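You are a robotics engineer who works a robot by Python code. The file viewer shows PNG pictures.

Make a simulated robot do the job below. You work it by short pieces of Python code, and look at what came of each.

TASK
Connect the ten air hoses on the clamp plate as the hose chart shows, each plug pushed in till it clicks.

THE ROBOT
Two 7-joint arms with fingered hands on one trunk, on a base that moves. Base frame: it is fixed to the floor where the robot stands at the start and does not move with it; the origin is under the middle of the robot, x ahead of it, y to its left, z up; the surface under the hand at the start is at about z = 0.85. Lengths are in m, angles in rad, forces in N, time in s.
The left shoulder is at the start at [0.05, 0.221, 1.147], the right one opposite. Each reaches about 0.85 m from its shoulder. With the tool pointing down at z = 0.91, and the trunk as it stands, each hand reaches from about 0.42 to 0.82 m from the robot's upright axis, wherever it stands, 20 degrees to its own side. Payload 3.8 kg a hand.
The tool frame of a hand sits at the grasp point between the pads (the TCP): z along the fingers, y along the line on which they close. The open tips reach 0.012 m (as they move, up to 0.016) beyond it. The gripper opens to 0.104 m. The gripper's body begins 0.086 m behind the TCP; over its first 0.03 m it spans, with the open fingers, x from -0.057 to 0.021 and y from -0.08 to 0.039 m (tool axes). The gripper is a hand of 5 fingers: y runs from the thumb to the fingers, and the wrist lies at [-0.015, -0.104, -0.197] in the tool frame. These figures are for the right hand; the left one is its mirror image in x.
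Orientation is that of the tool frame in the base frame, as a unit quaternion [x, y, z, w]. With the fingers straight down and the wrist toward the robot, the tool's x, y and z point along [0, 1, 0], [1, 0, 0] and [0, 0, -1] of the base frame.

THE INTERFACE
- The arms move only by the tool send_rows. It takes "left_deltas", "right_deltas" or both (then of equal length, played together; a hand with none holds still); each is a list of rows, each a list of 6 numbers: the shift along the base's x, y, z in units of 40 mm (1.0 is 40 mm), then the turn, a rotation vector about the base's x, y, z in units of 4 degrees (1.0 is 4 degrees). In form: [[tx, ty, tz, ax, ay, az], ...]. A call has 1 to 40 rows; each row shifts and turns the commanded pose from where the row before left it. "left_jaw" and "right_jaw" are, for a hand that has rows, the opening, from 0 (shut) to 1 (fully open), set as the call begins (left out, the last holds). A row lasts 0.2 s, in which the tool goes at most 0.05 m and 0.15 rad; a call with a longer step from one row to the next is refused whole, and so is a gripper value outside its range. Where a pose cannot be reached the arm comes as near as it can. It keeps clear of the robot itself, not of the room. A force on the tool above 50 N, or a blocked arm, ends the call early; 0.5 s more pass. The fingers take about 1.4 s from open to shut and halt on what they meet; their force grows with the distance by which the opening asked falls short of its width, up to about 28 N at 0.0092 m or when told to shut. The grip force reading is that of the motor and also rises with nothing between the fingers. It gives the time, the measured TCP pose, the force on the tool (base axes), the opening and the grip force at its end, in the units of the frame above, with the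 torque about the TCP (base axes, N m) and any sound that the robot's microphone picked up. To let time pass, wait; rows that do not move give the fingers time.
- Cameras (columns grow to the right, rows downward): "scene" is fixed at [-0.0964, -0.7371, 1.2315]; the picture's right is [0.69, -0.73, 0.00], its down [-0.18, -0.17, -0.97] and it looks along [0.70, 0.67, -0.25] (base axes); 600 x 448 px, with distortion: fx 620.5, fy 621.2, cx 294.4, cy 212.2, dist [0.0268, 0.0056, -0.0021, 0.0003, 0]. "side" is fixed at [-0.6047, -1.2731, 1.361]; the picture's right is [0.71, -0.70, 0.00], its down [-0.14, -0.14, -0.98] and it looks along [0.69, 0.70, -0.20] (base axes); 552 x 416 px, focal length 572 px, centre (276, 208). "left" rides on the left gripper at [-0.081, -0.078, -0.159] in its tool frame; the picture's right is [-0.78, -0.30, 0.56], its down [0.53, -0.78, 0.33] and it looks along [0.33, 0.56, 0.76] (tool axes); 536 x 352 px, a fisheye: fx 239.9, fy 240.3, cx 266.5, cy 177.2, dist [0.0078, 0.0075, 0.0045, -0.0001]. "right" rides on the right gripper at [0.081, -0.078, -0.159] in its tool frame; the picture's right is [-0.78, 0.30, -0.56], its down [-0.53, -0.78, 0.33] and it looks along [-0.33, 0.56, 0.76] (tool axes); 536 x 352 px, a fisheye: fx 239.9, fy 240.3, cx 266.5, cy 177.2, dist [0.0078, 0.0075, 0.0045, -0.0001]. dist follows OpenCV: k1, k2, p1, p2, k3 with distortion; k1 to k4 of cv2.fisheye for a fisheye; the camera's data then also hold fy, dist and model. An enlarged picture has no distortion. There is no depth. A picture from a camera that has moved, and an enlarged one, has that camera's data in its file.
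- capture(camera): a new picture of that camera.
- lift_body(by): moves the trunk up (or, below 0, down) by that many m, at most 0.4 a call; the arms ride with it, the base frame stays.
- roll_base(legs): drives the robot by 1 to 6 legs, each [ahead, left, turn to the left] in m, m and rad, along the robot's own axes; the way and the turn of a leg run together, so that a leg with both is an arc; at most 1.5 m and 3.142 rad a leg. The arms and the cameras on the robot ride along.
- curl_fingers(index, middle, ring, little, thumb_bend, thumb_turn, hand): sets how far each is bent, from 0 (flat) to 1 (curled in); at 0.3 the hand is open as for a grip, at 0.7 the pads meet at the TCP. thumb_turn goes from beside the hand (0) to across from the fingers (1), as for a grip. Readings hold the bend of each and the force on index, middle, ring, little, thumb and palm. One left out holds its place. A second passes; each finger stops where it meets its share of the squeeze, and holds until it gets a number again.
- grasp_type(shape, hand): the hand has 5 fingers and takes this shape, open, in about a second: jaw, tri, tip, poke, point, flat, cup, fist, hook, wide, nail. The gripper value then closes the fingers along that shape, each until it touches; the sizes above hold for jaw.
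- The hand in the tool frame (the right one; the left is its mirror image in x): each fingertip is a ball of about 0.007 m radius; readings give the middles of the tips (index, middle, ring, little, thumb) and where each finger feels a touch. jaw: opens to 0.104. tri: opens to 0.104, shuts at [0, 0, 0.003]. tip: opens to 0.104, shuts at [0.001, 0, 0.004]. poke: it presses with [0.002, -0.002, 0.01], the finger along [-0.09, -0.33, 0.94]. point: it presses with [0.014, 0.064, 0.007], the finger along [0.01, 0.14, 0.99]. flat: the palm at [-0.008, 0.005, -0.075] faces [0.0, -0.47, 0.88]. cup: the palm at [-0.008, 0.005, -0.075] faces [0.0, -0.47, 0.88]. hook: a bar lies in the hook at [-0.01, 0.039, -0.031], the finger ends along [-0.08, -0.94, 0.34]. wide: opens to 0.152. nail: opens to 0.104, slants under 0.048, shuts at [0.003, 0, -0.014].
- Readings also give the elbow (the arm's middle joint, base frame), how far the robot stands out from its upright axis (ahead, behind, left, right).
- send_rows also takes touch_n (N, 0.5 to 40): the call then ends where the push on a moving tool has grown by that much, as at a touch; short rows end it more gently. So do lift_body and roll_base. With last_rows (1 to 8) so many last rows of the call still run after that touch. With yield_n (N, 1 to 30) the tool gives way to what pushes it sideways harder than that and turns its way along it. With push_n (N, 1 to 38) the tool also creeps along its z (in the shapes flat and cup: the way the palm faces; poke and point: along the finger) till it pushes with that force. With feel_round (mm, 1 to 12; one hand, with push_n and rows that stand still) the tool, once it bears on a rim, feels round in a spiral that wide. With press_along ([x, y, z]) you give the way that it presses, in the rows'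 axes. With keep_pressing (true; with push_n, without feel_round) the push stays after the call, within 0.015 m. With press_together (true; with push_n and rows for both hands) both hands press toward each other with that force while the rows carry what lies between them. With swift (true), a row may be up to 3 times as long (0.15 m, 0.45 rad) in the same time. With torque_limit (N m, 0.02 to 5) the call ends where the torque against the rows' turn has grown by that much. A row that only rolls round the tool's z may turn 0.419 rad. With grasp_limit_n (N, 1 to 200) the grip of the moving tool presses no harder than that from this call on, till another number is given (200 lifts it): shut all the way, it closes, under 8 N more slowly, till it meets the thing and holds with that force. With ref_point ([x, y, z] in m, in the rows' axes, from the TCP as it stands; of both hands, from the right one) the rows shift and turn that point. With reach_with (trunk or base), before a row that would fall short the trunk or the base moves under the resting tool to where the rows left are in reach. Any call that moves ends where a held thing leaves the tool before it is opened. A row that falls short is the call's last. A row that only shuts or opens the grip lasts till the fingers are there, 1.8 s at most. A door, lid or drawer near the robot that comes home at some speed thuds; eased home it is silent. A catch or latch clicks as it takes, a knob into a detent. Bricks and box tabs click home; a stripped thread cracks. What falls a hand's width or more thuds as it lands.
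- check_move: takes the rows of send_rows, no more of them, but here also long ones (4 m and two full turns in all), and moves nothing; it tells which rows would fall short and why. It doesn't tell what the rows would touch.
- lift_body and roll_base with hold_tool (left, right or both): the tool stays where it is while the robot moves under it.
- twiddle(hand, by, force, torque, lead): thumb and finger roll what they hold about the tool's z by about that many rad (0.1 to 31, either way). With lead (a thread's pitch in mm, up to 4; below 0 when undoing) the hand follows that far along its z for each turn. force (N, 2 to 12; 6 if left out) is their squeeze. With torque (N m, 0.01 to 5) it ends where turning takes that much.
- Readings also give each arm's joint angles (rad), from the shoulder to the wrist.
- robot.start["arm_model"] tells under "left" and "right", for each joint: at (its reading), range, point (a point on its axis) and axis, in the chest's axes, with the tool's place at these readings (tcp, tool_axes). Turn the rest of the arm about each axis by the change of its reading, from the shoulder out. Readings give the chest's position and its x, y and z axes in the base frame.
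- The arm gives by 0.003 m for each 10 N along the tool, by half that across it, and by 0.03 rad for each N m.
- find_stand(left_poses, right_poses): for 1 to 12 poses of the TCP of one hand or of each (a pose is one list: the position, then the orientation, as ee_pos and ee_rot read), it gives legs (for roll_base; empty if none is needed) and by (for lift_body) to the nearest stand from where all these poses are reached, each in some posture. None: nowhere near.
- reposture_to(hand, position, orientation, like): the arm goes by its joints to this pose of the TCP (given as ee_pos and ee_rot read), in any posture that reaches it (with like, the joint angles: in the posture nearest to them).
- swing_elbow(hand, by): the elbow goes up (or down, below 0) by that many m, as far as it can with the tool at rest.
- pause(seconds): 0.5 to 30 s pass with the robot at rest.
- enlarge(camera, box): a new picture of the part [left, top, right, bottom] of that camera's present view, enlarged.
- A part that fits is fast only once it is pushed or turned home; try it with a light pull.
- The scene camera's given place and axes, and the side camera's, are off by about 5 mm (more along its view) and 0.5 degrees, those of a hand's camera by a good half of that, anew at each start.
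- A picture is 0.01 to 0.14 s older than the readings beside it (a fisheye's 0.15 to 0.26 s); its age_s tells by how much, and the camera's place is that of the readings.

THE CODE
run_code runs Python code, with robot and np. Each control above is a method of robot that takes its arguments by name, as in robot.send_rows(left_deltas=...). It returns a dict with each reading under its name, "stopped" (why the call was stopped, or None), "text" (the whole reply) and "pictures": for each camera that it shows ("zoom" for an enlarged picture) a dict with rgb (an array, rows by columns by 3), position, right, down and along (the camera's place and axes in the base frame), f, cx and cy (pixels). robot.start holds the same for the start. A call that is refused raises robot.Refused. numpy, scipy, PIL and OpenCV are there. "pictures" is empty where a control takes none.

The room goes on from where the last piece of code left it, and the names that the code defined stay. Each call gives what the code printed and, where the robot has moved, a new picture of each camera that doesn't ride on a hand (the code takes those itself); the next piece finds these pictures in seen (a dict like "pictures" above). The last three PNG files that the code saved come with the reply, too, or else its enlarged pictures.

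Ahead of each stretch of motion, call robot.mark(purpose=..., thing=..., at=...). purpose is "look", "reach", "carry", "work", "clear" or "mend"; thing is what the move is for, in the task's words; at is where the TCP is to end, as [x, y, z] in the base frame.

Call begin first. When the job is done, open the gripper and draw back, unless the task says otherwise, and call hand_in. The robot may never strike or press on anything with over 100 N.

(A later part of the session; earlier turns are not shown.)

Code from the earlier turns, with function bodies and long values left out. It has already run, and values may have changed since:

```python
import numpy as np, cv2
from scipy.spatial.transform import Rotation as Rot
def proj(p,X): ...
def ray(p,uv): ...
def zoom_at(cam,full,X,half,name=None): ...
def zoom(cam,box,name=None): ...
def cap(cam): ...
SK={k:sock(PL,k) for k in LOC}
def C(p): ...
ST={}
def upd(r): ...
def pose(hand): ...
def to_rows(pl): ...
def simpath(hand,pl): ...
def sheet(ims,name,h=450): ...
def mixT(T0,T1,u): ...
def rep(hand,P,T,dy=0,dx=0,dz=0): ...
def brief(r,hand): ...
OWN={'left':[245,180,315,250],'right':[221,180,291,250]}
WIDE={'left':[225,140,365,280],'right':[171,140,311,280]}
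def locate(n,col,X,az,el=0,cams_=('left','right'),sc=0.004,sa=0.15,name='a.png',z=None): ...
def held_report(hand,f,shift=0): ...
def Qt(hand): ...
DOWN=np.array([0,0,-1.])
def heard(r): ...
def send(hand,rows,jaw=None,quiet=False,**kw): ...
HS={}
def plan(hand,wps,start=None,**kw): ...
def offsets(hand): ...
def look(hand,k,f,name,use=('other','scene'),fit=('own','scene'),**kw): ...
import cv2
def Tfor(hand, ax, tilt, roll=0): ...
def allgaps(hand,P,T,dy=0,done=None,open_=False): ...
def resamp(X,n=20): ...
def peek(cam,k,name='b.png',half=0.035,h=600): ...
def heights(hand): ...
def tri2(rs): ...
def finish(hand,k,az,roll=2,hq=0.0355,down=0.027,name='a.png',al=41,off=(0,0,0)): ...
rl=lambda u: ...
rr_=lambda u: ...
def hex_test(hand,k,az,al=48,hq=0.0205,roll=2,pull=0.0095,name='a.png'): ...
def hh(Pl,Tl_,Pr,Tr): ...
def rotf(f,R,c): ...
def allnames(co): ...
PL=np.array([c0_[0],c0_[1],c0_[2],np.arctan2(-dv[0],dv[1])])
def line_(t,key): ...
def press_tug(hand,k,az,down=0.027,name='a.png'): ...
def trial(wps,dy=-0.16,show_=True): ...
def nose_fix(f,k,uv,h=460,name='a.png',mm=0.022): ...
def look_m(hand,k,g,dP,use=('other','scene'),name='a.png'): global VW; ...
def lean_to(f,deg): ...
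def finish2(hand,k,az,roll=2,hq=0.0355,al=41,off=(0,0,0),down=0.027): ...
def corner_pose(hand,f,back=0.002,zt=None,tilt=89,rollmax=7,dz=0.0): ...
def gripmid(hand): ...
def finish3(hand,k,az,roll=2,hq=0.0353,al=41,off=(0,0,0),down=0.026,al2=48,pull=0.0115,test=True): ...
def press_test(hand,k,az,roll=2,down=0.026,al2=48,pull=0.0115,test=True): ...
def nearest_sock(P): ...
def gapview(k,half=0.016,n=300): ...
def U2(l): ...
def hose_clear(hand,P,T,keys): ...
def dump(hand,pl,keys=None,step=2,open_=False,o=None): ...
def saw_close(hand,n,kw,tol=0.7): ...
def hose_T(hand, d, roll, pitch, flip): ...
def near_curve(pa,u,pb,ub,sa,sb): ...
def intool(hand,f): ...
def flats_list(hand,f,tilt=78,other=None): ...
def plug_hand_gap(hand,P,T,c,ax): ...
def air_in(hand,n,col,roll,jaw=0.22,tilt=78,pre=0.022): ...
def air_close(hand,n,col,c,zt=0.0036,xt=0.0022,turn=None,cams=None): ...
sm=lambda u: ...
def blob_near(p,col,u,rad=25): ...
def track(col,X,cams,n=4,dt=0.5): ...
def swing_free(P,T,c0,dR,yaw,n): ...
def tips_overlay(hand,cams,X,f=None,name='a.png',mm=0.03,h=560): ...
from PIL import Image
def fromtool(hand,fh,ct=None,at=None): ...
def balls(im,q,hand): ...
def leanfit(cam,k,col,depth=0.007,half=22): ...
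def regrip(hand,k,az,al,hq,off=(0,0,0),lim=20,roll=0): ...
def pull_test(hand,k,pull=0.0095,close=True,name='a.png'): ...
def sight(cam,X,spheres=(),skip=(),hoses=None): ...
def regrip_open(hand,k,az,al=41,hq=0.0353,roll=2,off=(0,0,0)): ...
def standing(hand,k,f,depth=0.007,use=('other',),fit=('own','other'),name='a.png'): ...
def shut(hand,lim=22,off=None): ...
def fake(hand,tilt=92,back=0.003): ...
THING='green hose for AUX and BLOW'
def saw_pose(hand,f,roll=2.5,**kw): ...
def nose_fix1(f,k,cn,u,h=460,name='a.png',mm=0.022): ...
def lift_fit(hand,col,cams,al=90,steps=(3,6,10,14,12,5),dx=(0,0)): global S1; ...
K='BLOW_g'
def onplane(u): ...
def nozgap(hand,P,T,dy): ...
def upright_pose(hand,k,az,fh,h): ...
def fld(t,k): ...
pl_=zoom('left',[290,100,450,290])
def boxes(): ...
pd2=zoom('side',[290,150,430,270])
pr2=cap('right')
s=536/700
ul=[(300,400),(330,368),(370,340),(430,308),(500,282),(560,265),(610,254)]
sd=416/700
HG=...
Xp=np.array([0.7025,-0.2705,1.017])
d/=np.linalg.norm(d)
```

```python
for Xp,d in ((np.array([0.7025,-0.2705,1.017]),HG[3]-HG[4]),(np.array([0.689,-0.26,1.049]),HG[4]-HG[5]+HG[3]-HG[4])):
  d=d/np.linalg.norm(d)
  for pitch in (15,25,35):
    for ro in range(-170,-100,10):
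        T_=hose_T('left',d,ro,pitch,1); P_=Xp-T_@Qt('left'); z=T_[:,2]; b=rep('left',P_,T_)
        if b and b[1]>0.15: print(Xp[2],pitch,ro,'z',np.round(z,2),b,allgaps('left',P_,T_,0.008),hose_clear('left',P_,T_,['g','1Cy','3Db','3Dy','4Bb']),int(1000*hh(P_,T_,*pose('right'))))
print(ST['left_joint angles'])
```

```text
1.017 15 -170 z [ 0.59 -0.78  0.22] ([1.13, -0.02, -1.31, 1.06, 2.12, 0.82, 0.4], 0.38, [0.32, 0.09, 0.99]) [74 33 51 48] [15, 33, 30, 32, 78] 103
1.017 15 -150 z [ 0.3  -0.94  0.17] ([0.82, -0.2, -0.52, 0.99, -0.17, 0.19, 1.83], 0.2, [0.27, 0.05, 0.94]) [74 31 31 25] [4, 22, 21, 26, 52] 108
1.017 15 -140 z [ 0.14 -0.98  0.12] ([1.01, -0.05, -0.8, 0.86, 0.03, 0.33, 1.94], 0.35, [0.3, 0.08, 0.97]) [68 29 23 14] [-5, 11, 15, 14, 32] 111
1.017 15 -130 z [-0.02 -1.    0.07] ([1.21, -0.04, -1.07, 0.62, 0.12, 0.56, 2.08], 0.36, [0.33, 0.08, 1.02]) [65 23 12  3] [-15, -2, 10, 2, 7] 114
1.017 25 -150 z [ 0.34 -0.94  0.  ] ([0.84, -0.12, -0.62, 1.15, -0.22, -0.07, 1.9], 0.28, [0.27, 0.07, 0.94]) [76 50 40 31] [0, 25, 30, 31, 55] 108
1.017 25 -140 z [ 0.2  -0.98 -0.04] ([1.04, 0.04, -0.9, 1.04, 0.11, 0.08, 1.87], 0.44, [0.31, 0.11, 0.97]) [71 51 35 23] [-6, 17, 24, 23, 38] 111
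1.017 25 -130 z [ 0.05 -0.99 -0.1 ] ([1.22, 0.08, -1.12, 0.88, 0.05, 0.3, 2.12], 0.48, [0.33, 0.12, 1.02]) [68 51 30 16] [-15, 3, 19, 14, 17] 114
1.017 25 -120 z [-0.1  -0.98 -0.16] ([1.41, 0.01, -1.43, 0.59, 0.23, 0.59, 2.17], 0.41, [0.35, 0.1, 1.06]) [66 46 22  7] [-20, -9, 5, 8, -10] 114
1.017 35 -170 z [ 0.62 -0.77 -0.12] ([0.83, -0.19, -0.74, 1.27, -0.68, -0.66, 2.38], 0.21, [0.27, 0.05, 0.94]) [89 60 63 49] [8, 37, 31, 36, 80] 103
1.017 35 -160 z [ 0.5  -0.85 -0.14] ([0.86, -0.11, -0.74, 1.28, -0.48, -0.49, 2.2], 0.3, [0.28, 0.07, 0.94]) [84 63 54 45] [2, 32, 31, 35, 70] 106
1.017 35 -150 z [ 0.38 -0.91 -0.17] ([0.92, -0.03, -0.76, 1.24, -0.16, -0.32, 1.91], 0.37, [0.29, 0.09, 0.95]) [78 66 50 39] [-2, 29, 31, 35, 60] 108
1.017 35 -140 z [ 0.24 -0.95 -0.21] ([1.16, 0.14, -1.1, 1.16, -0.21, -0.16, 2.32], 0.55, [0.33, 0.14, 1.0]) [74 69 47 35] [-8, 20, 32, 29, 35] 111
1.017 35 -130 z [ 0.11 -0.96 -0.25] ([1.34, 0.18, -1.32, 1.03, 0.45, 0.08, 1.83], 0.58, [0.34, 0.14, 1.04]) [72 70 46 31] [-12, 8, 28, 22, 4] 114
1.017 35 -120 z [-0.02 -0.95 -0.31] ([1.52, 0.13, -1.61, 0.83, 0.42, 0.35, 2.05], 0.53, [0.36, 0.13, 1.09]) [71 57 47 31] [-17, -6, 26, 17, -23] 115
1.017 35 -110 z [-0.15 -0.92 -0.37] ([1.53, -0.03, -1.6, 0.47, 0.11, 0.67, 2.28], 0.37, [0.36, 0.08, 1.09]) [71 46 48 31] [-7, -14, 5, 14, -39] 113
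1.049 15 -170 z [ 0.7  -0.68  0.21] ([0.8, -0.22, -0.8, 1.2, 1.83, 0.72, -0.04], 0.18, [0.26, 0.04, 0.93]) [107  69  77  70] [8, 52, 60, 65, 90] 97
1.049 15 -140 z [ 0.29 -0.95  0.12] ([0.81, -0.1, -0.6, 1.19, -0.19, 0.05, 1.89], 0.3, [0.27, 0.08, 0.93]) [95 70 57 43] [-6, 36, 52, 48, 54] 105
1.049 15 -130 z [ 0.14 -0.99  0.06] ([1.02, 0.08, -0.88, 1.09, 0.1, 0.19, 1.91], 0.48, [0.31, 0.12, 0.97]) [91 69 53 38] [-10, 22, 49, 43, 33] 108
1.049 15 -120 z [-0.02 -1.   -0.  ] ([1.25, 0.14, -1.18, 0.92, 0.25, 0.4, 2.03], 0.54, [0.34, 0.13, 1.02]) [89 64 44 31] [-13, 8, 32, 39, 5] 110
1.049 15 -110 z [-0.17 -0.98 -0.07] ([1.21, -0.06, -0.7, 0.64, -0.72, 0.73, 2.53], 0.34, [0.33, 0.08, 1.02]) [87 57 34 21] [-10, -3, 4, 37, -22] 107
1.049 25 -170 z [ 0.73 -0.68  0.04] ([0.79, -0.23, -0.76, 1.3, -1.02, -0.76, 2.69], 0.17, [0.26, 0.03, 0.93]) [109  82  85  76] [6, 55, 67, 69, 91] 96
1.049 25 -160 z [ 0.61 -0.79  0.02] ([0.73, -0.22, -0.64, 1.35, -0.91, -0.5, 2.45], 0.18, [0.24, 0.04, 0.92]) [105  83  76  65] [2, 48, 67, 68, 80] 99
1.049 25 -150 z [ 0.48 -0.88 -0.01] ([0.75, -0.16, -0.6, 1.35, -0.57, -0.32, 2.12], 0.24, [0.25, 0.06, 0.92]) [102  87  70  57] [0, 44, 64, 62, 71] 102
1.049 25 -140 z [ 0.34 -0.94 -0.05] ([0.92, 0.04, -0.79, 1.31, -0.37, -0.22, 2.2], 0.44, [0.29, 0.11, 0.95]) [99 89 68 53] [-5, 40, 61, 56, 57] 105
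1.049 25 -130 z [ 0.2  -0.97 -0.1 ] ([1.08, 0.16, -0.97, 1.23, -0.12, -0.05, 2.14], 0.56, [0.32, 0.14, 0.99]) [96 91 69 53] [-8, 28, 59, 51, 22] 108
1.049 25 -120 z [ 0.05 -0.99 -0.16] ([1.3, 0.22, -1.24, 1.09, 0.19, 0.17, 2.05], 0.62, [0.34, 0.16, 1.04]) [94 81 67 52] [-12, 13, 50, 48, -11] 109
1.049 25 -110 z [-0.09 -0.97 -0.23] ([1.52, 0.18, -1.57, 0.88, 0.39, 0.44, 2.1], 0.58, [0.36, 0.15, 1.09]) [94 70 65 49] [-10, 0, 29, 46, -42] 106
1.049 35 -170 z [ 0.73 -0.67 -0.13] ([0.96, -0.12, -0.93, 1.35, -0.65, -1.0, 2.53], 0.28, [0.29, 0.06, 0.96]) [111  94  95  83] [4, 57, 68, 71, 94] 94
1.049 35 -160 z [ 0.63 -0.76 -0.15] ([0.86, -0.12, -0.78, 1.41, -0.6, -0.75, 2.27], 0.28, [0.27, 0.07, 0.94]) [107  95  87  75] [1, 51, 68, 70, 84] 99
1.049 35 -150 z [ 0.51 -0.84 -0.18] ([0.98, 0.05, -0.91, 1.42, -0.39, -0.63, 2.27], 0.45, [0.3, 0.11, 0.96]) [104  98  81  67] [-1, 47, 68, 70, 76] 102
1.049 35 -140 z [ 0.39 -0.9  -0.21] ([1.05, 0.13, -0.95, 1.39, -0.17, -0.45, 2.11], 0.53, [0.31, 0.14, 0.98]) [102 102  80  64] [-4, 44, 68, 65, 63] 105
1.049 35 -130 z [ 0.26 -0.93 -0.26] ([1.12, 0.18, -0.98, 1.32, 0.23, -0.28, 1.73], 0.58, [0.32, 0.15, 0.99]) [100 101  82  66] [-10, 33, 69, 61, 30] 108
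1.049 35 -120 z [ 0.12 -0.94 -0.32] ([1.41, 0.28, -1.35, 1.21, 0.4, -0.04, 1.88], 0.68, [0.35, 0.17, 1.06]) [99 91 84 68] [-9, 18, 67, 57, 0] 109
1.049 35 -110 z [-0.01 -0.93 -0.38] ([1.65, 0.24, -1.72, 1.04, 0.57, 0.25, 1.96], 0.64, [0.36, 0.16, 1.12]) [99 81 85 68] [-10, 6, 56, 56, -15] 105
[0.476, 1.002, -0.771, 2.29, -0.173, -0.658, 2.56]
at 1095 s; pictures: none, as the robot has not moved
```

```python
d=HG[0]-HG[1]; d/=np.linalg.norm(d); print(d)
for s_ in (0.019,0.024):
  Xp=HG[0]-s_*d
  for tilt in (60,68,76):
    for ro in (-30,-15,0,15,30,45):
        T_=Tfor('right',d,tilt,ro); P_=Xp-T_@Qt('right'); g_=allgaps('right',P_,T_,0.003)
        if g_.min()<-1: continue
        b=rep('right',P_,T_); print(s_,tilt,ro,'z',np.round(T_[:,2],2),'y',np.round(T_[:,1],2),g_,b and (b[0],b[1]),hose_clear('right',P_,T_,['3Db','3Dy']),'wrist',np.round(P_+T_@[-0.015,-0.104,-0.197],2))
```

```text
[ 0.13599842 -0.47744127 -0.86807503]
0.019 60 15 z [ 0.08  0.52 -0.85] y [0.99 0.05 0.13] [1 2 4 9] ([1.32, 0.76, -1.1, 1.1, 1.62, -0.75, 0.21], 1.07) [21, 9] wrist [ 0.61 -0.44  1.07]
0.019 60 30 z [ 0.31  0.51 -0.81] y [ 0.95 -0.18  0.25] [ 4  0  8 15] ([1.33, 0.91, -1.28, 1.38, 1.15, -0.47, 0.9], 1.13) [17, 15] wrist [ 0.57 -0.42  1.05]
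0.019 60 45 z [ 0.51  0.44 -0.74] y [ 0.85 -0.4   0.35] [ 7 -1  3 15] ([1.15, 0.91, -1.14, 1.55, 0.37, -0.56, 1.63], 0.96) [14, 19] wrist [ 0.54 -0.38  1.02]
0.019 68 15 z [ 0.07  0.63 -0.77] y [0.99 0.05 0.13] [-1  2  6 11] ([1.23, 0.72, -0.94, 1.02, 1.74, -0.79, 0.07], 0.98) [23, 11] wrist [ 0.62 -0.47  1.05]
0.019 68 30 z [ 0.31  0.62 -0.72] y [ 0.95 -0.18  0.25] [ 3  0  9 17] ([1.26, 0.91, -1.21, 1.33, 1.45, -0.37, 0.64], 1.18) [20, 16] wrist [ 0.57 -0.44  1.03]
0.024 60 15 z [ 0.08  0.52 -0.85] y [0.99 0.05 0.13] [4 6 3 6] ([1.33, 0.77, -1.11, 1.11, 1.61, -0.75, 0.23], 1.08) [18, 6] wrist [ 0.61 -0.44  1.08]
0.024 60 30 z [ 0.31  0.51 -0.81] y [ 0.95 -0.18  0.25] [ 7  4  6 12] ([1.34, 0.91, -1.28, 1.39, 1.14, -0.48, 0.91], 1.12) [14, 12] wrist [ 0.57 -0.41  1.05]
0.024 60 45 z [ 0.51  0.44 -0.74] y [ 0.85 -0.4   0.35] [ 9  3  1 10] ([1.16, 0.91, -1.15, 1.56, 0.38, -0.57, 1.64], 0.95) [9, 16] wrist [ 0.54 -0.38  1.03]
0.024 68 0 z [-0.17  0.6  -0.79] y [0.96 0.27 0.  ] [ 1  8 -1  3] ([1.43, 0.38, -0.61, 0.39, 1.52, -1.23, -0.33], 0.35) [22, 3] wrist [ 0.67 -0.48  1.07]
0.024 68 15 z [ 0.07  0.63 -0.77] y [0.99 0.05 0.13] [3 6 4 8] ([1.24, 0.73, -0.95, 1.03, 1.73, -0.79, 0.09], 1.0) [19, 8] wrist [ 0.62 -0.46  1.06]
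0.024 68 30 z [ 0.31  0.62 -0.72] y [ 0.95 -0.18  0.25] [ 5  4  7 13] ([1.27, 0.91, -1.22, 1.34, 1.43, -0.38, 0.66], 1.17) [16, 14] wrist [ 0.57 -0.44  1.04]
0.024 68 45 z [ 0.53  0.55 -0.65] y [ 0.85 -0.4   0.35] [ 8  3  2 13] ([1.03, 0.91, -1.02, 1.53, 0.39, -0.41, 1.63], 0.98) [12, 17] wrist [ 0.54 -0.4   1.01]
0.024 76 0 z [-0.2   0.69 -0.69] y [0.96 0.27 0.  ] [0 3 1 5] None [23, 5] wrist [ 0.67 -0.5   1.05]
0.024 76 15 z [ 0.05  0.74 -0.68] y [0.99 0.05 0.13] [ 2  4  6 10] ([1.16, 0.66, -0.77, 0.94, 1.81, -0.86, -0.04], 0.9) [21, 10] wrist [ 0.62 -0.48  1.04]
0.024 76 30 z [ 0.3   0.72 -0.63] y [ 0.95 -0.18  0.25] [ 4  3  7 15] ([1.08, 0.86, -0.96, 1.28, 1.71, -0.4, 0.31], 1.15) [18, 15] wrist [ 0.57 -0.45  1.01]
0.024 76 45 z [ 0.53  0.65 -0.55] y [ 0.85 -0.4   0.35] [ 7  0  4 16] ([0.79, 0.79, -0.67, 1.48, 0.67, -0.31, 1.2], 1.04) [15, 18] wrist [ 0.54 -0.42  0.99]
at 1095 s; pictures: none, as the robot has not moved
```

```python
Xp=HG[0]-0.024*d; Tq=Tfor('right',d,66,27); Pq=Xp-Tq@Qt('right'); P,T=pose('right')
pl=plan('right',[(np.array([0.727,-0.366,0.958]),mixT(T,Tq,0.7)),(Pq-0.022*Tq[:,2],Tq,0.012)],v=0.016,w=0.08); o=simpath('right',pl)
print([allgaps('right',p_,t_,0.004).tolist() for p_,t_ in pl[0]],max(x[1] for x in o),np.round(o[-1][0],2))
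if min(allgaps('right',p_,t_,0.004).min() for p_,t_ in pl[0])>3:
    robot.mark(purpose='mend',thing=THING,at=list(map(float,Pq)))
    r=send('right',to_rows(pl),jaw=0.15)
    cap('side'); cap('right'); cap('left'); S1=cap('scene'); D1=cap('side'); ims=[]
    for cn in ('right','left','side'):
        fu=C(cap(cn)); p=zoom_at(cn,fu,Xp,34 if cn=='side' else int(240*0.04/np.linalg.norm(Xp-fu['position']))); im=balls(p['rgb'].copy(),C(p),'right')
        for X_ in (HG[0],Xp,HG[1],HG[2]): u=proj(C(p),X_); cv2.circle(im,(int(u[0]),int(u[1])),3,(255,0,255),-1)
        ims.append(im)
    sheet(ims,'a.png',520)
```

```text
[[16, 19, 65, 70], [21, 23, 61, 65], [27, 29, 55, 58], [31, 32, 48, 50], [29, 31, 39, 41], [26, 28, 28, 31], [26, 23, 20, 24], [26, 22, 17, 22]] 8.892657445440548e-05 [ 1.4   0.95 -1.34  1.34  1.6  -0.43  0.54]
t=1098.0 ee_pos=[0.7233, -0.3344, 0.9478] wrist_force=[-0.4, -0.5, -0.5] finger forces=[0.1, 0.0, 0.1, 0.0, 0.1, 0.1] tips [[7.8, 15.0, 3.5], [-9.1, 14.9, 3.5], [-0.3, -16.0, 3.9]] ['stops so far: 1, the hardest at 55 N']
at 1098 s; pictures: scene, side, a.png
```

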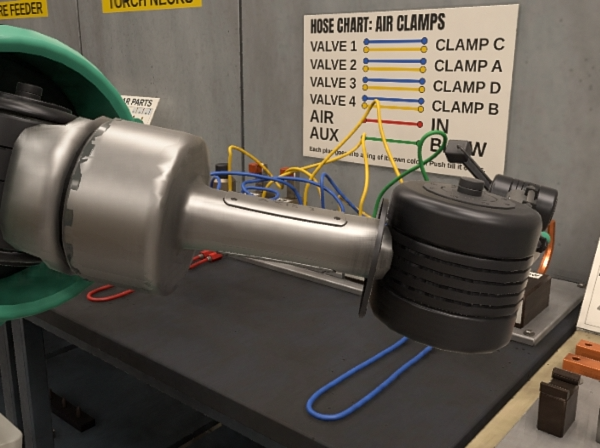

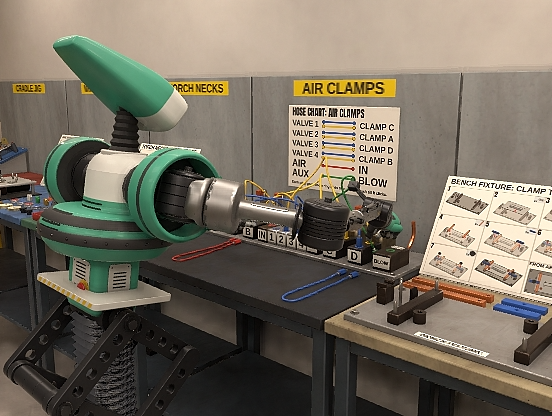

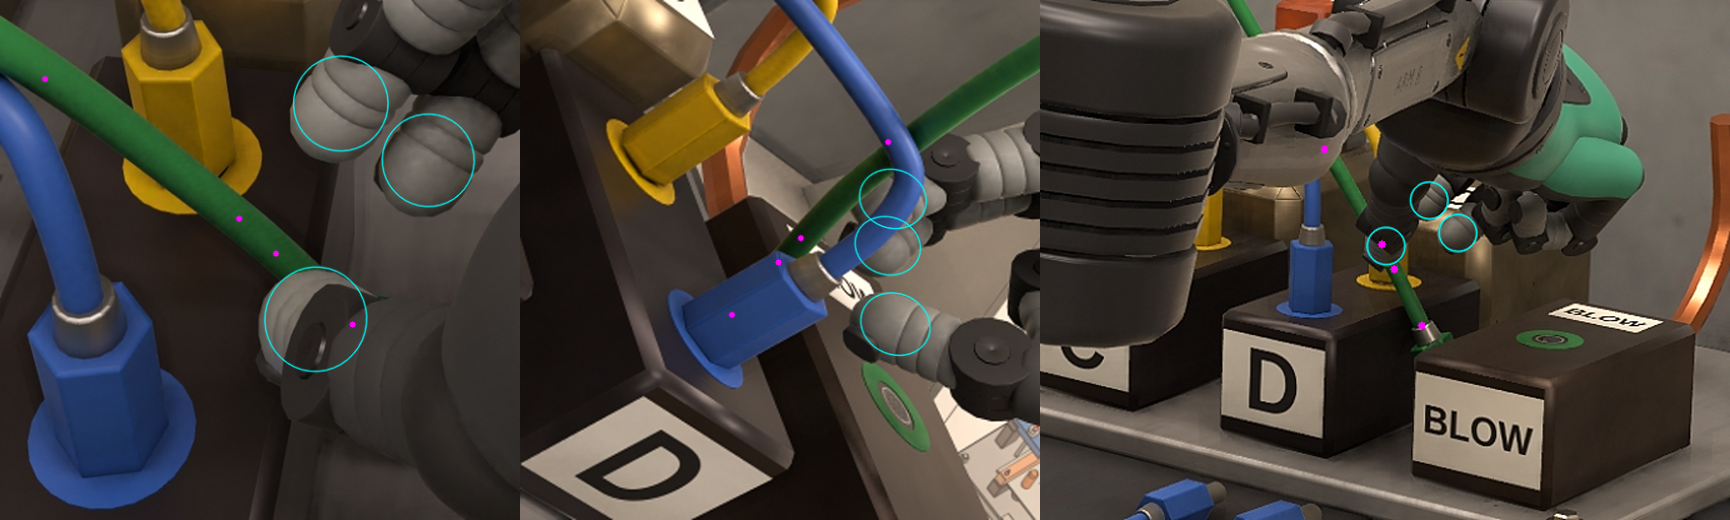

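```python
r=send('right',to_rows(plan('right',[(Pq,Tq)],v=0.007,w=0.05)),touch_n=4); print(r['stopped'],r.get('right_touch'),np.round(1000*(pose('right')[0]-Pq),1)); ff=ST['right_finger forces']
if not r['stopped'] and max(ff)<1.5:
    r=send('right',[[0]*6]*2,jaw=0.0,grasp_limit_n=18); print(r.get('right_touch'),offsets('right') if r.get('right_touch') else None)
cap('side'); cap('right'); cap('left'); D1=cap('side'); sheet([zoom('right',OWN['right']),zoom_at('side',C(D1),Xp,34)],'a.png',520)
```

```text
t=1099.6 ee_pos=[0.7311, -0.3231, 0.929] wrist_force=[-0.9, -0.6, -0.1] finger forces=[0.0, 0.0, 0.0, 0.0, 0.1, 0.1] tips [[7.8, 15.0, 3.5], [-9.1, 14.9, 3.5], [-0.3, -16.0, 3.9]] ['stops so far: 1, the hardest at 55 N']
None None [ 1.1 -1.8  0.3]
t=1100.9 ee_pos=[0.7306, -0.3234, 0.9289] wrist_force=[-0.4, -1.5, 1.0] finger forces=[0.0, 0.0, 0.1, 0.0, 0.0, 0.0] tips [[10.5, 4.3, 5.3], [-8.7, 5.2, 5.4], [-0.4, -11.7, 4.6]] ['stops so far: 1, the hardest at 55 N']
None None
at 1101 s; pictures: scene, side, a.png
```

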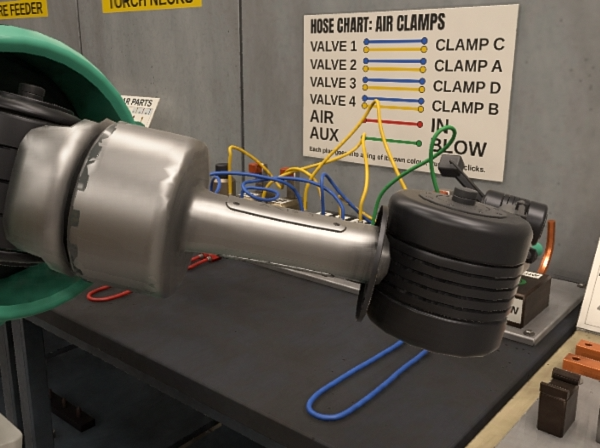

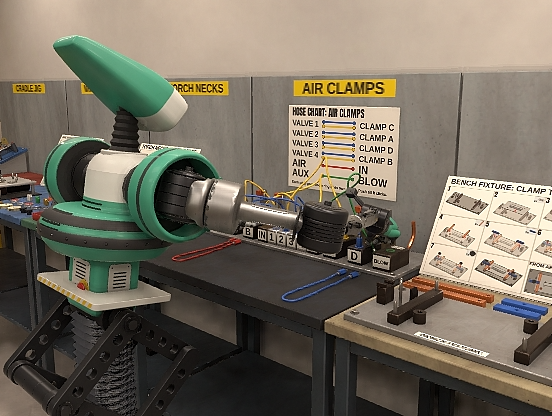

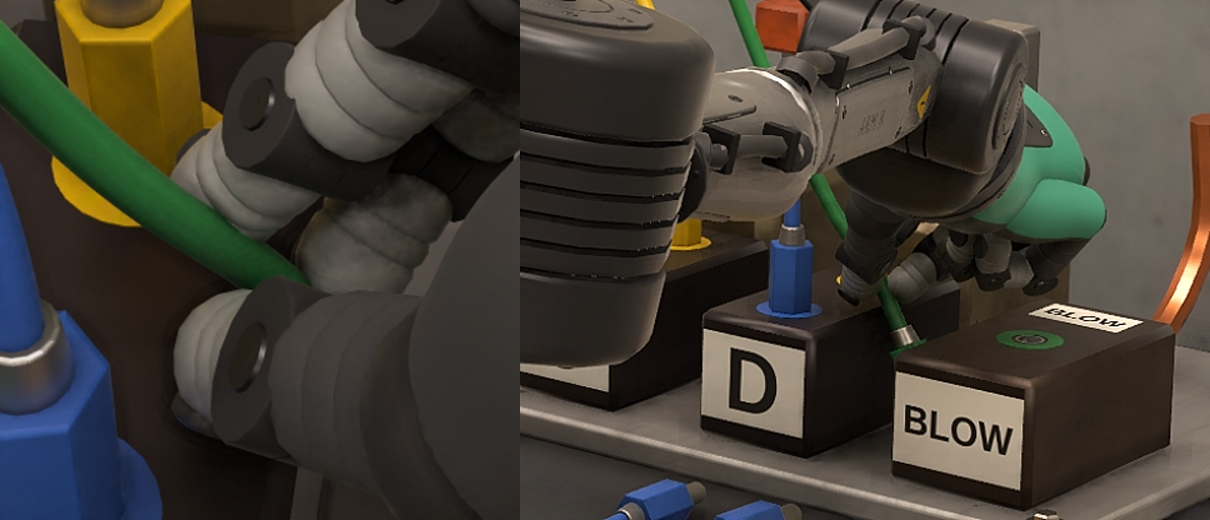

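```python
r=upd(robot.pause(seconds=0.6)); brief(r,'right'); print(r.get('right_touch'),offsets('right') if r.get('right_touch') else None,r.get('right_mean force'))
cap('side'); cap('right'); cap('left'); D1=cap('side'); sheet([zoom('right',OWN['right']),zoom_at('side',C(D1),Xp,34)],'a.png',520)
```

```text
t=1103.0 ee_pos=[0.7316, -0.3246, 0.9277] wrist_force=[-0.1, -4.9, 1.5] finger forces=[0.0, 0.0, 0.0, 0.0, 0.0, 0.0] tips [[10.5, 4.3, 5.3], [-6.9, 4.1, 4.9], [2.6, -9.5, 4.0]] ['stops so far: 1, the hardest at 55 N']
None None [-0.34, -3.92, 0.76]
at 1103 s; pictures: scene, side, a.png
```

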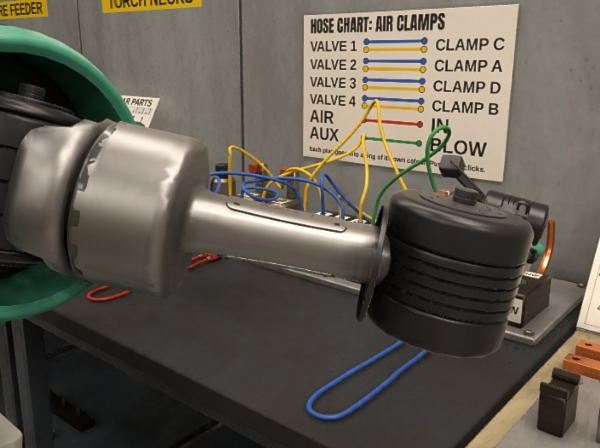

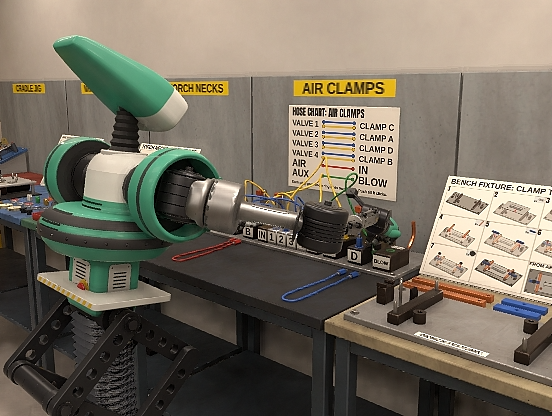

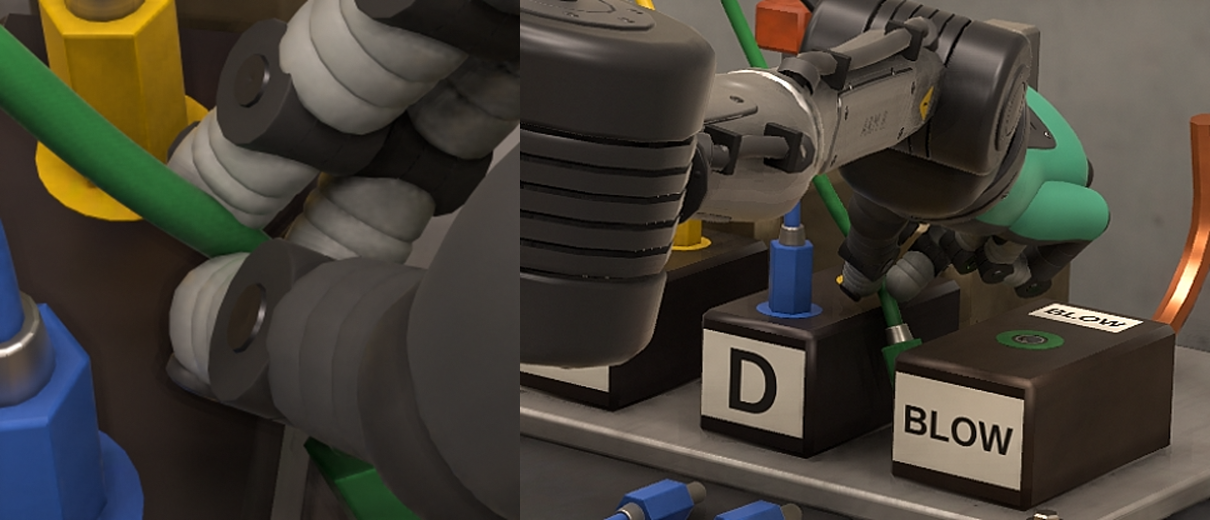

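```python
P,T=pose('right'); robot.mark(purpose='mend',thing=THING,at=list(map(float,P+[0,-0.008,0.03])))
r=send('right',[[0,-y_/40,z_/40,0,0,0] for y_,z_ in ((3,3),(2,6),(1.5,10),(1,10))]); print(r['stopped'],r.get('right_touch'),ST['right_grip_force'])
cap('side'); cap('right'); cap('left'); D1=cap('side'); sheet([zoom('right',WIDE['right']),zoom_at('side',C(D1),Xp,34)],'a.png',520)
```

```text
t=1104.2 ee_pos=[0.7309, -0.3294, 0.9583] wrist_force=[0.6, 0.3, -1.5] finger forces=[0.1, 0.0, 0.0, 0.1, 0.1, 0.0] tips [[10.5, 4.3, 5.3], [-6.9, 4.1, 4.9], [2.6, -9.5, 4.0]] ['stops so far: 1, the hardest at 55 N']
None None 17.2
at 1105 s; pictures: scene, side, a.png
```

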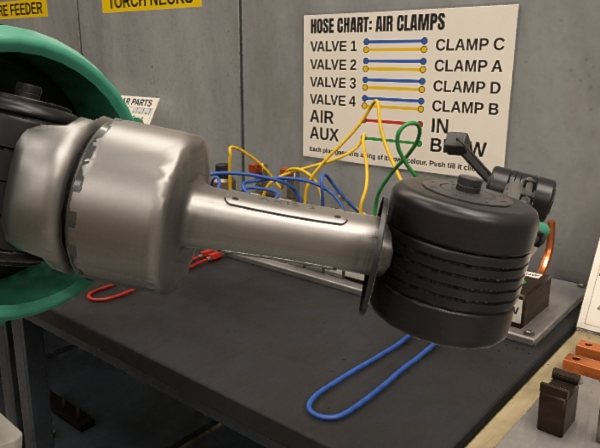

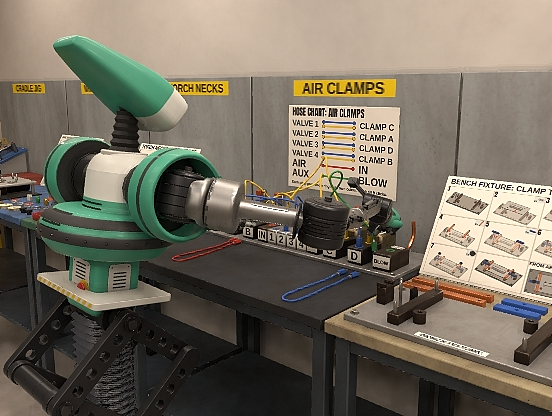

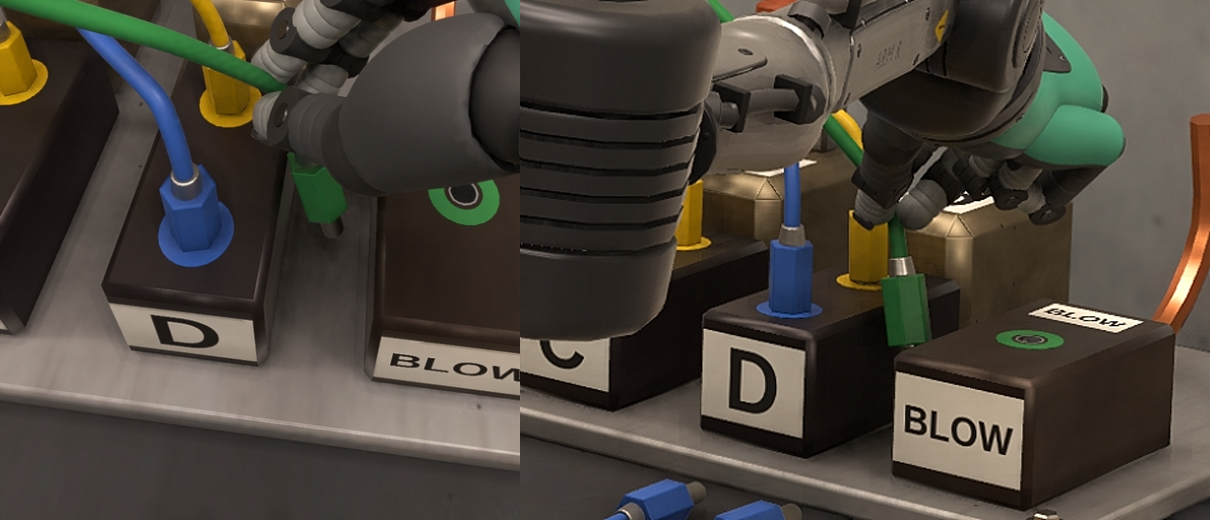

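```python
pw=zoom('right',WIDE['right']); pd=zoom_at('side',C(D1),Xp,34); s=536/520
fer,e=tri2([ray(C(pw),np.array([305,162])*s),ray(C(pd),np.array([901-520,262])*416/520)]); print(np.round(fer,4),e)
f=locate('tmp','g',fer+[-0.004,-0.004,-0.019],-135,el=-72,cams_=('right','side','left'),sc=0.003,sa=0.15); held_report('right',f); print(np.round(f['ax'],3),np.round(f['tip'],4))
```

```text
[ 0.7223 -0.334   0.9321] [0.002653389498393601, 0.0026533894983936574]
tmp [ 0.7256 -0.3352  0.9138] az -121.8 el -71.2 roll 62 cost -46.6 
[(46.6, [0.0, 0.0, 0.0]), (46.4, [0.0, 0.0, 0.0]), (45.4, [-0.0, 0.0, 0.0]), (11.7, [0.0, 0.1, -0.1])]
held: centre [-31.5 -14.7  28.9] tilt 57.1 side -20.3 alts [(46.6, [0.0, 0.0, 0.0]), (46.4, [0.0, 0.0, 0.0]), (45.4, [-0.0, 0.0, 0.0]), (11.7, [0.0, 0.1, -0.1])]
[-0.17  -0.274 -0.947] [ 0.721  -0.3426  0.8883]
at 1105 s; pictures: a.png
```

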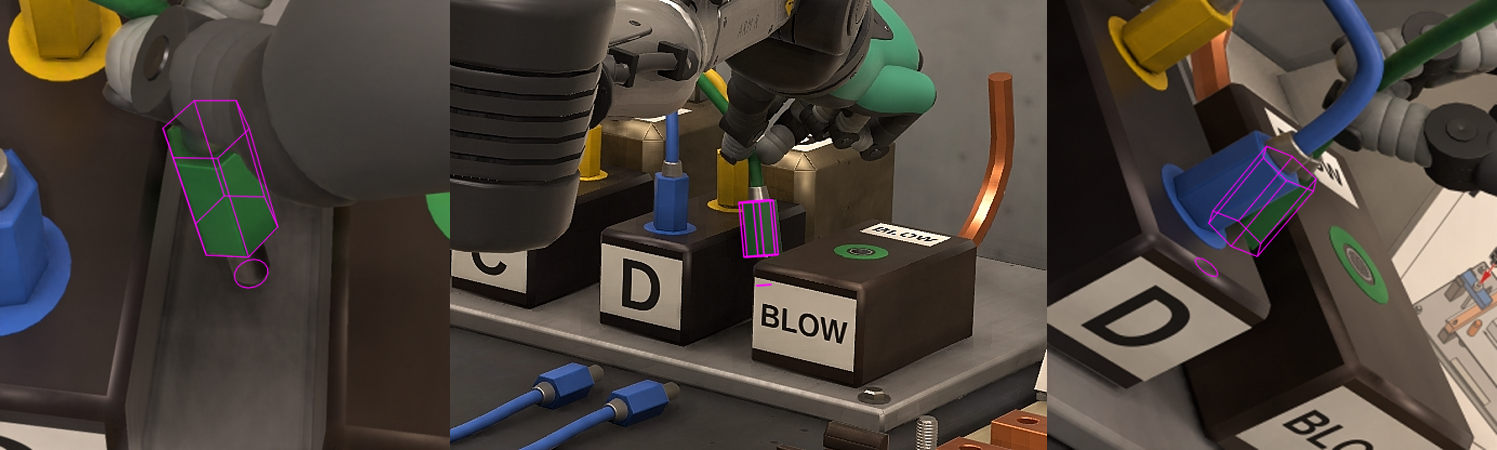

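```python
fh=f; P,T=pose('right'); a=T@fh['at']; v=np.cross(a,DOWN); R0=Rot.from_rotvec(v/np.linalg.norm(v)*np.arccos(a@DOWN)).as_matrix(); tipt=fh['ct']+0.028*fh['at']
for yaw in (-20,-10,0,10):
    Tt=Rot.from_rotvec([0,0,np.radians(yaw)]).as_matrix()@R0@T; Pt=SK[K]+[0,0,0.009]-Tt@tipt
    pl=plan('right',[(P+[0,-0.002,0.04],mixT(T,Tt,0.3)),(Pt+[0,0.004,0.008],Tt),(Pt,Tt,0.008)],v=0.016,w=0.07,blend=0.015); o=simpath('right',pl)
    print(yaw,np.round(Tt[:,2],2),len(o),np.round(o[-1][0],2),round(max(x[1] for x in o),4),allgaps('right',Pt-[0,0,0.017],Tt,0),np.round([(p_+t_@tipt)[1:] for p_,t_ in pl[0]],3).tolist() if yaw==0 else '')
```

```text
-20 [ 0.62  0.6  -0.51] 11 [ 1.02  1.07 -0.94  1.55  0.45 -0.28  1.77] 0.0001 [53 49 79 76] 
-10 [ 0.5   0.7  -0.51] 10 [ 1.19  1.09 -1.14  1.41  1.84 -0.14  0.43] 0.0001 [53 51 81 78] 
0 [ 0.37  0.78 -0.51] 10 [ 1.07  0.96 -0.86  1.21  2.25 -0.46 -0.17] 0.0001 [53 51 83 81] [[-0.342, 0.891], [-0.341, 0.901], [-0.34, 0.915], [-0.344, 0.924], [-0.353, 0.926], [-0.364, 0.927], [-0.375, 0.928], [-0.384, 0.926], [-0.388, 0.923], [-0.389, 0.921]]
10 [ 0.23  0.83 -0.51] 10 [ 1.16  0.83 -0.82  0.93  2.35 -0.77 -0.39] 0.0001 [53 51 85 83]
at 1105 s; pictures: none, as the robot has not moved
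```

```python
Tt=Rot.from_rotvec([0,0,np.radians(2)]).as_matrix()@R0@T; Pt=SK[K]+[0,0,0.009]-Tt@tipt
pl=plan('right',[(P+[0,-0.002,0.042],mixT(T,Tt,0.3)),(Pt+[0,0.004,0.009],Tt),(Pt,Tt,0.008)],v=0.016,w=0.07,blend=0.015)
robot.mark(purpose='carry',thing=THING,at=list(map(float,Pt)))
r=send('right',to_rows(pl)); print(r['stopped'])
cap('side'); cap('left'); cap('right'); S1=cap('scene'); D1=cap('side')
f=look('right',K,fh,'a.png',use=('other','side'),fit=('own','other','side'),sa=0.15)
```

```text
t=1107.0 ee_pos=[0.73, -0.3968, 0.9925] wrist_force=[0.7, 0.2, -1.3] finger forces=[0.1, 0.0, 0.0, 0.0, 0.0, 0.1] tips [[10.5, 4.3, 5.3], [-6.9, 4.1, 4.9], [2.6, -9.5, 4.0]] ['stops so far: 1, the hardest at 55 N']
None
held: centre [-30.5 -14.9  25.6] tilt 58.0 side -16.3 alts [(57.1, [0.0, 0.0, 0.0]), (56.4, [0.0, 0.0, 0.0])]
own shift [-0.9 -2.6] 171 other [0.7 1.7] 230 | tip - socket (mm) [ 0.5 -1.4 11.7] lean (deg) [ 3.7 -1.4]
at 1107 s; pictures: scene, side, a.png
```

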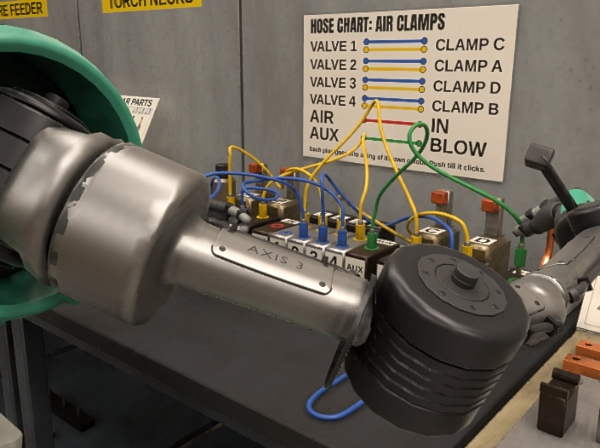

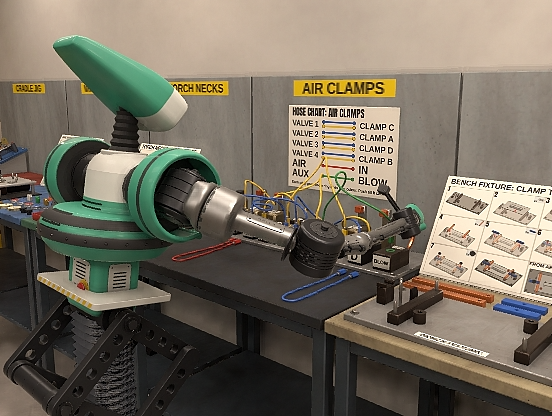

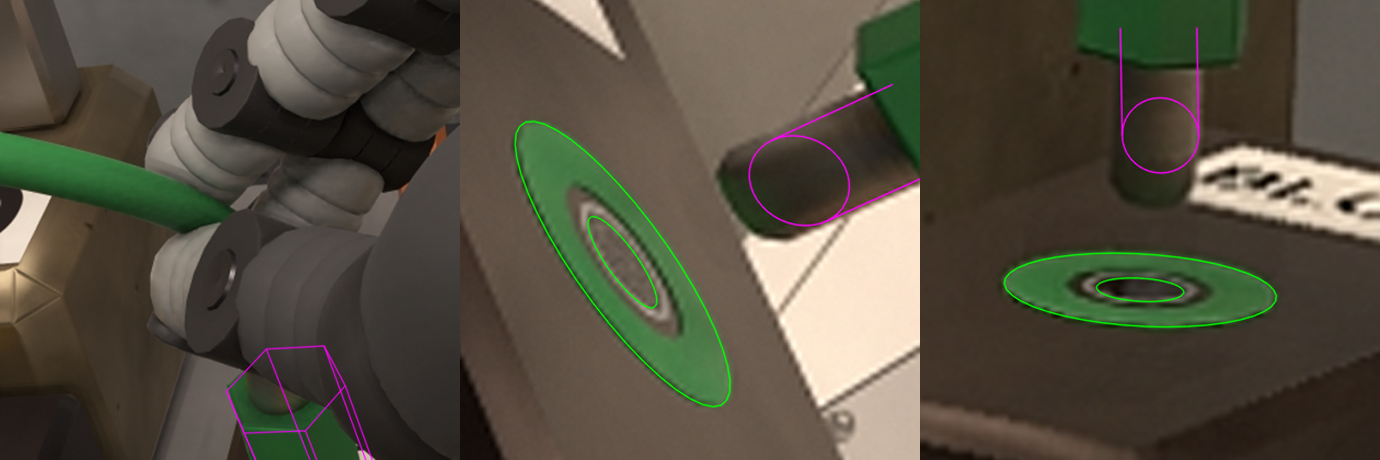

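```python
g=nose_fix(f,K,{'other':(313,193),'side':(231,168)},h=460)
if np.linalg.norm((g['tip']-SK[K])[:2])<0.003:
    P_0=pose('right')[0].copy(); lat=(SK[K]-g['tip'])*[1,1,0]; hz=g['tip'][2]-SK[K][2]
    robot.mark(purpose='work',thing=THING,at=list(map(float,P_0+lat-[0,0,hz+0.006])))
    steps=[lat+[0,0,-0.003],[0,0,-(hz-0.003)+0.001],[0,0,-0.003],[0,0,-0.0025],[0,0,-0.002]]
    r=send('right',[[*map(float,np.array(d)/0.04),0,0,0] for d in steps]+[[0]*6]*2); dP=pose('right')[0]-P_0; print(heard(r),r.get('right_mean force'),np.round(1000*dP,1))
    cap('side'); cap('left'); D1=cap('side'); g1=look_m('right',K,g,dP,use=('other','side'),name='b.png')
```

```text
tip - socket [ 0.1 -1.   9. ] [0.0005 0.0005]
t=1108.5 ee_pos=[0.7304, -0.3956, 0.9798] wrist_force=[-0.8, 0.3, 2.8] finger forces=[0.0, 0.1, 0.0, 0.0, 0.0, 0.0] tips [[10.5, 4.3, 5.3], [-6.9, 4.1, 4.9], [2.6, -9.5, 4.0]] ['stops so far: 1, the hardest at 55 N']
[] [0.0, -0.35, 2.07] [  0.4   1.2 -12.7]
predicted tip - socket [ 0.5  0.2 -3.7]
at 1109 s; pictures: scene, side, a.png, b.png
```

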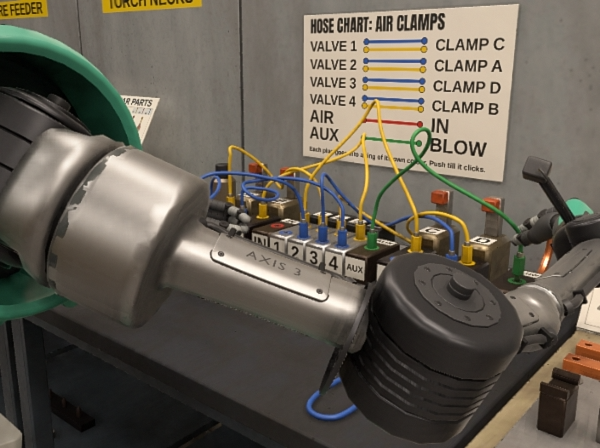

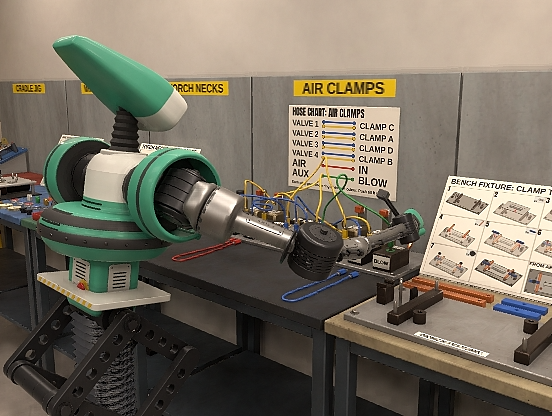

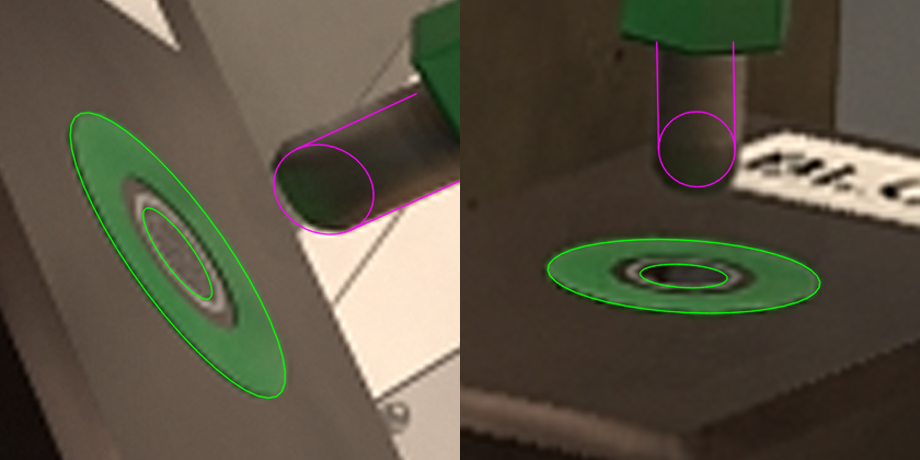

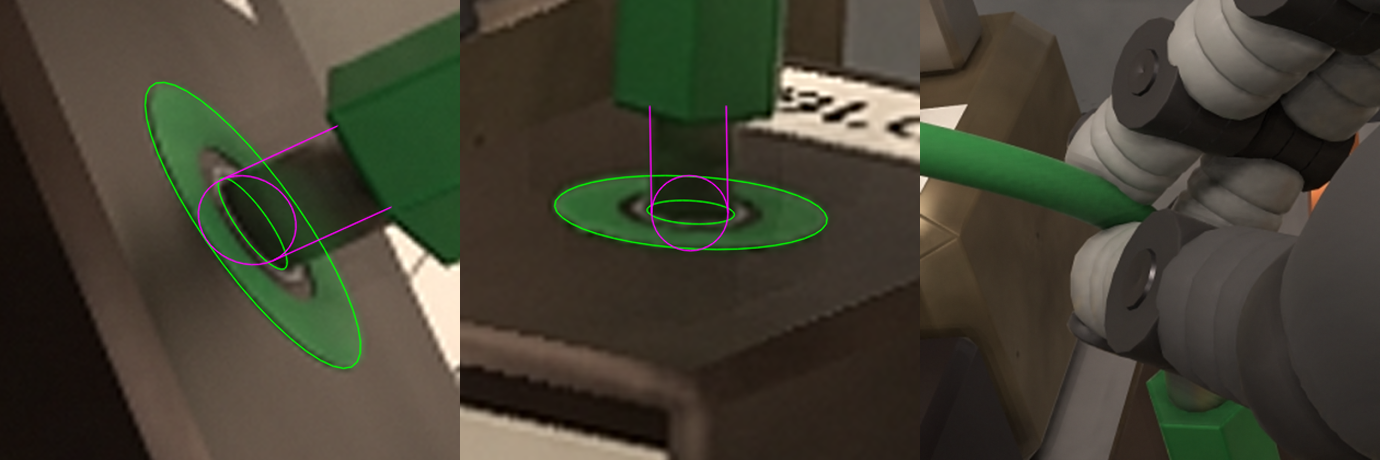

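```python
r=send('right',[[0,0,-0.0025/0.04,0,0,0]]*3+[[0]*6]*2); dP=pose('right')[0]-P_0; print(heard(r),r.get('right_mean force'),np.round(1000*dP,1))
cap('side'); cap('left'); S1=cap('scene'); D1=cap('side'); g1=look_m('right',K,g,dP,use=('other','side'),name='b.png')
sheet([peek('left',K,name=None,half=0.06),zoom_at('side',C(D1),SK[K]+[0,0,0.03],34)],'a.png',500)
```

```text
t=1109.6 ee_pos=[0.7299, -0.3965, 0.972] wrist_force=[0.2, 0.0, 5.1] finger forces=[0.0, 0.0, 0.0, 0.1, 0.0, 0.0] tips [[12.0, 5.1, 5.0], [-5.7, 5.4, 5.6], [4.2, -8.5, 4.4]] ['stops so far: 1, the hardest at 55 N']
[] [-0.36, 0.22, 4.91] [ -0.1   0.3 -20.5]
predicted tip - socket [  0.   -0.7 -11.5]
at 1110 s; pictures: scene, side, b.png, a.png
```

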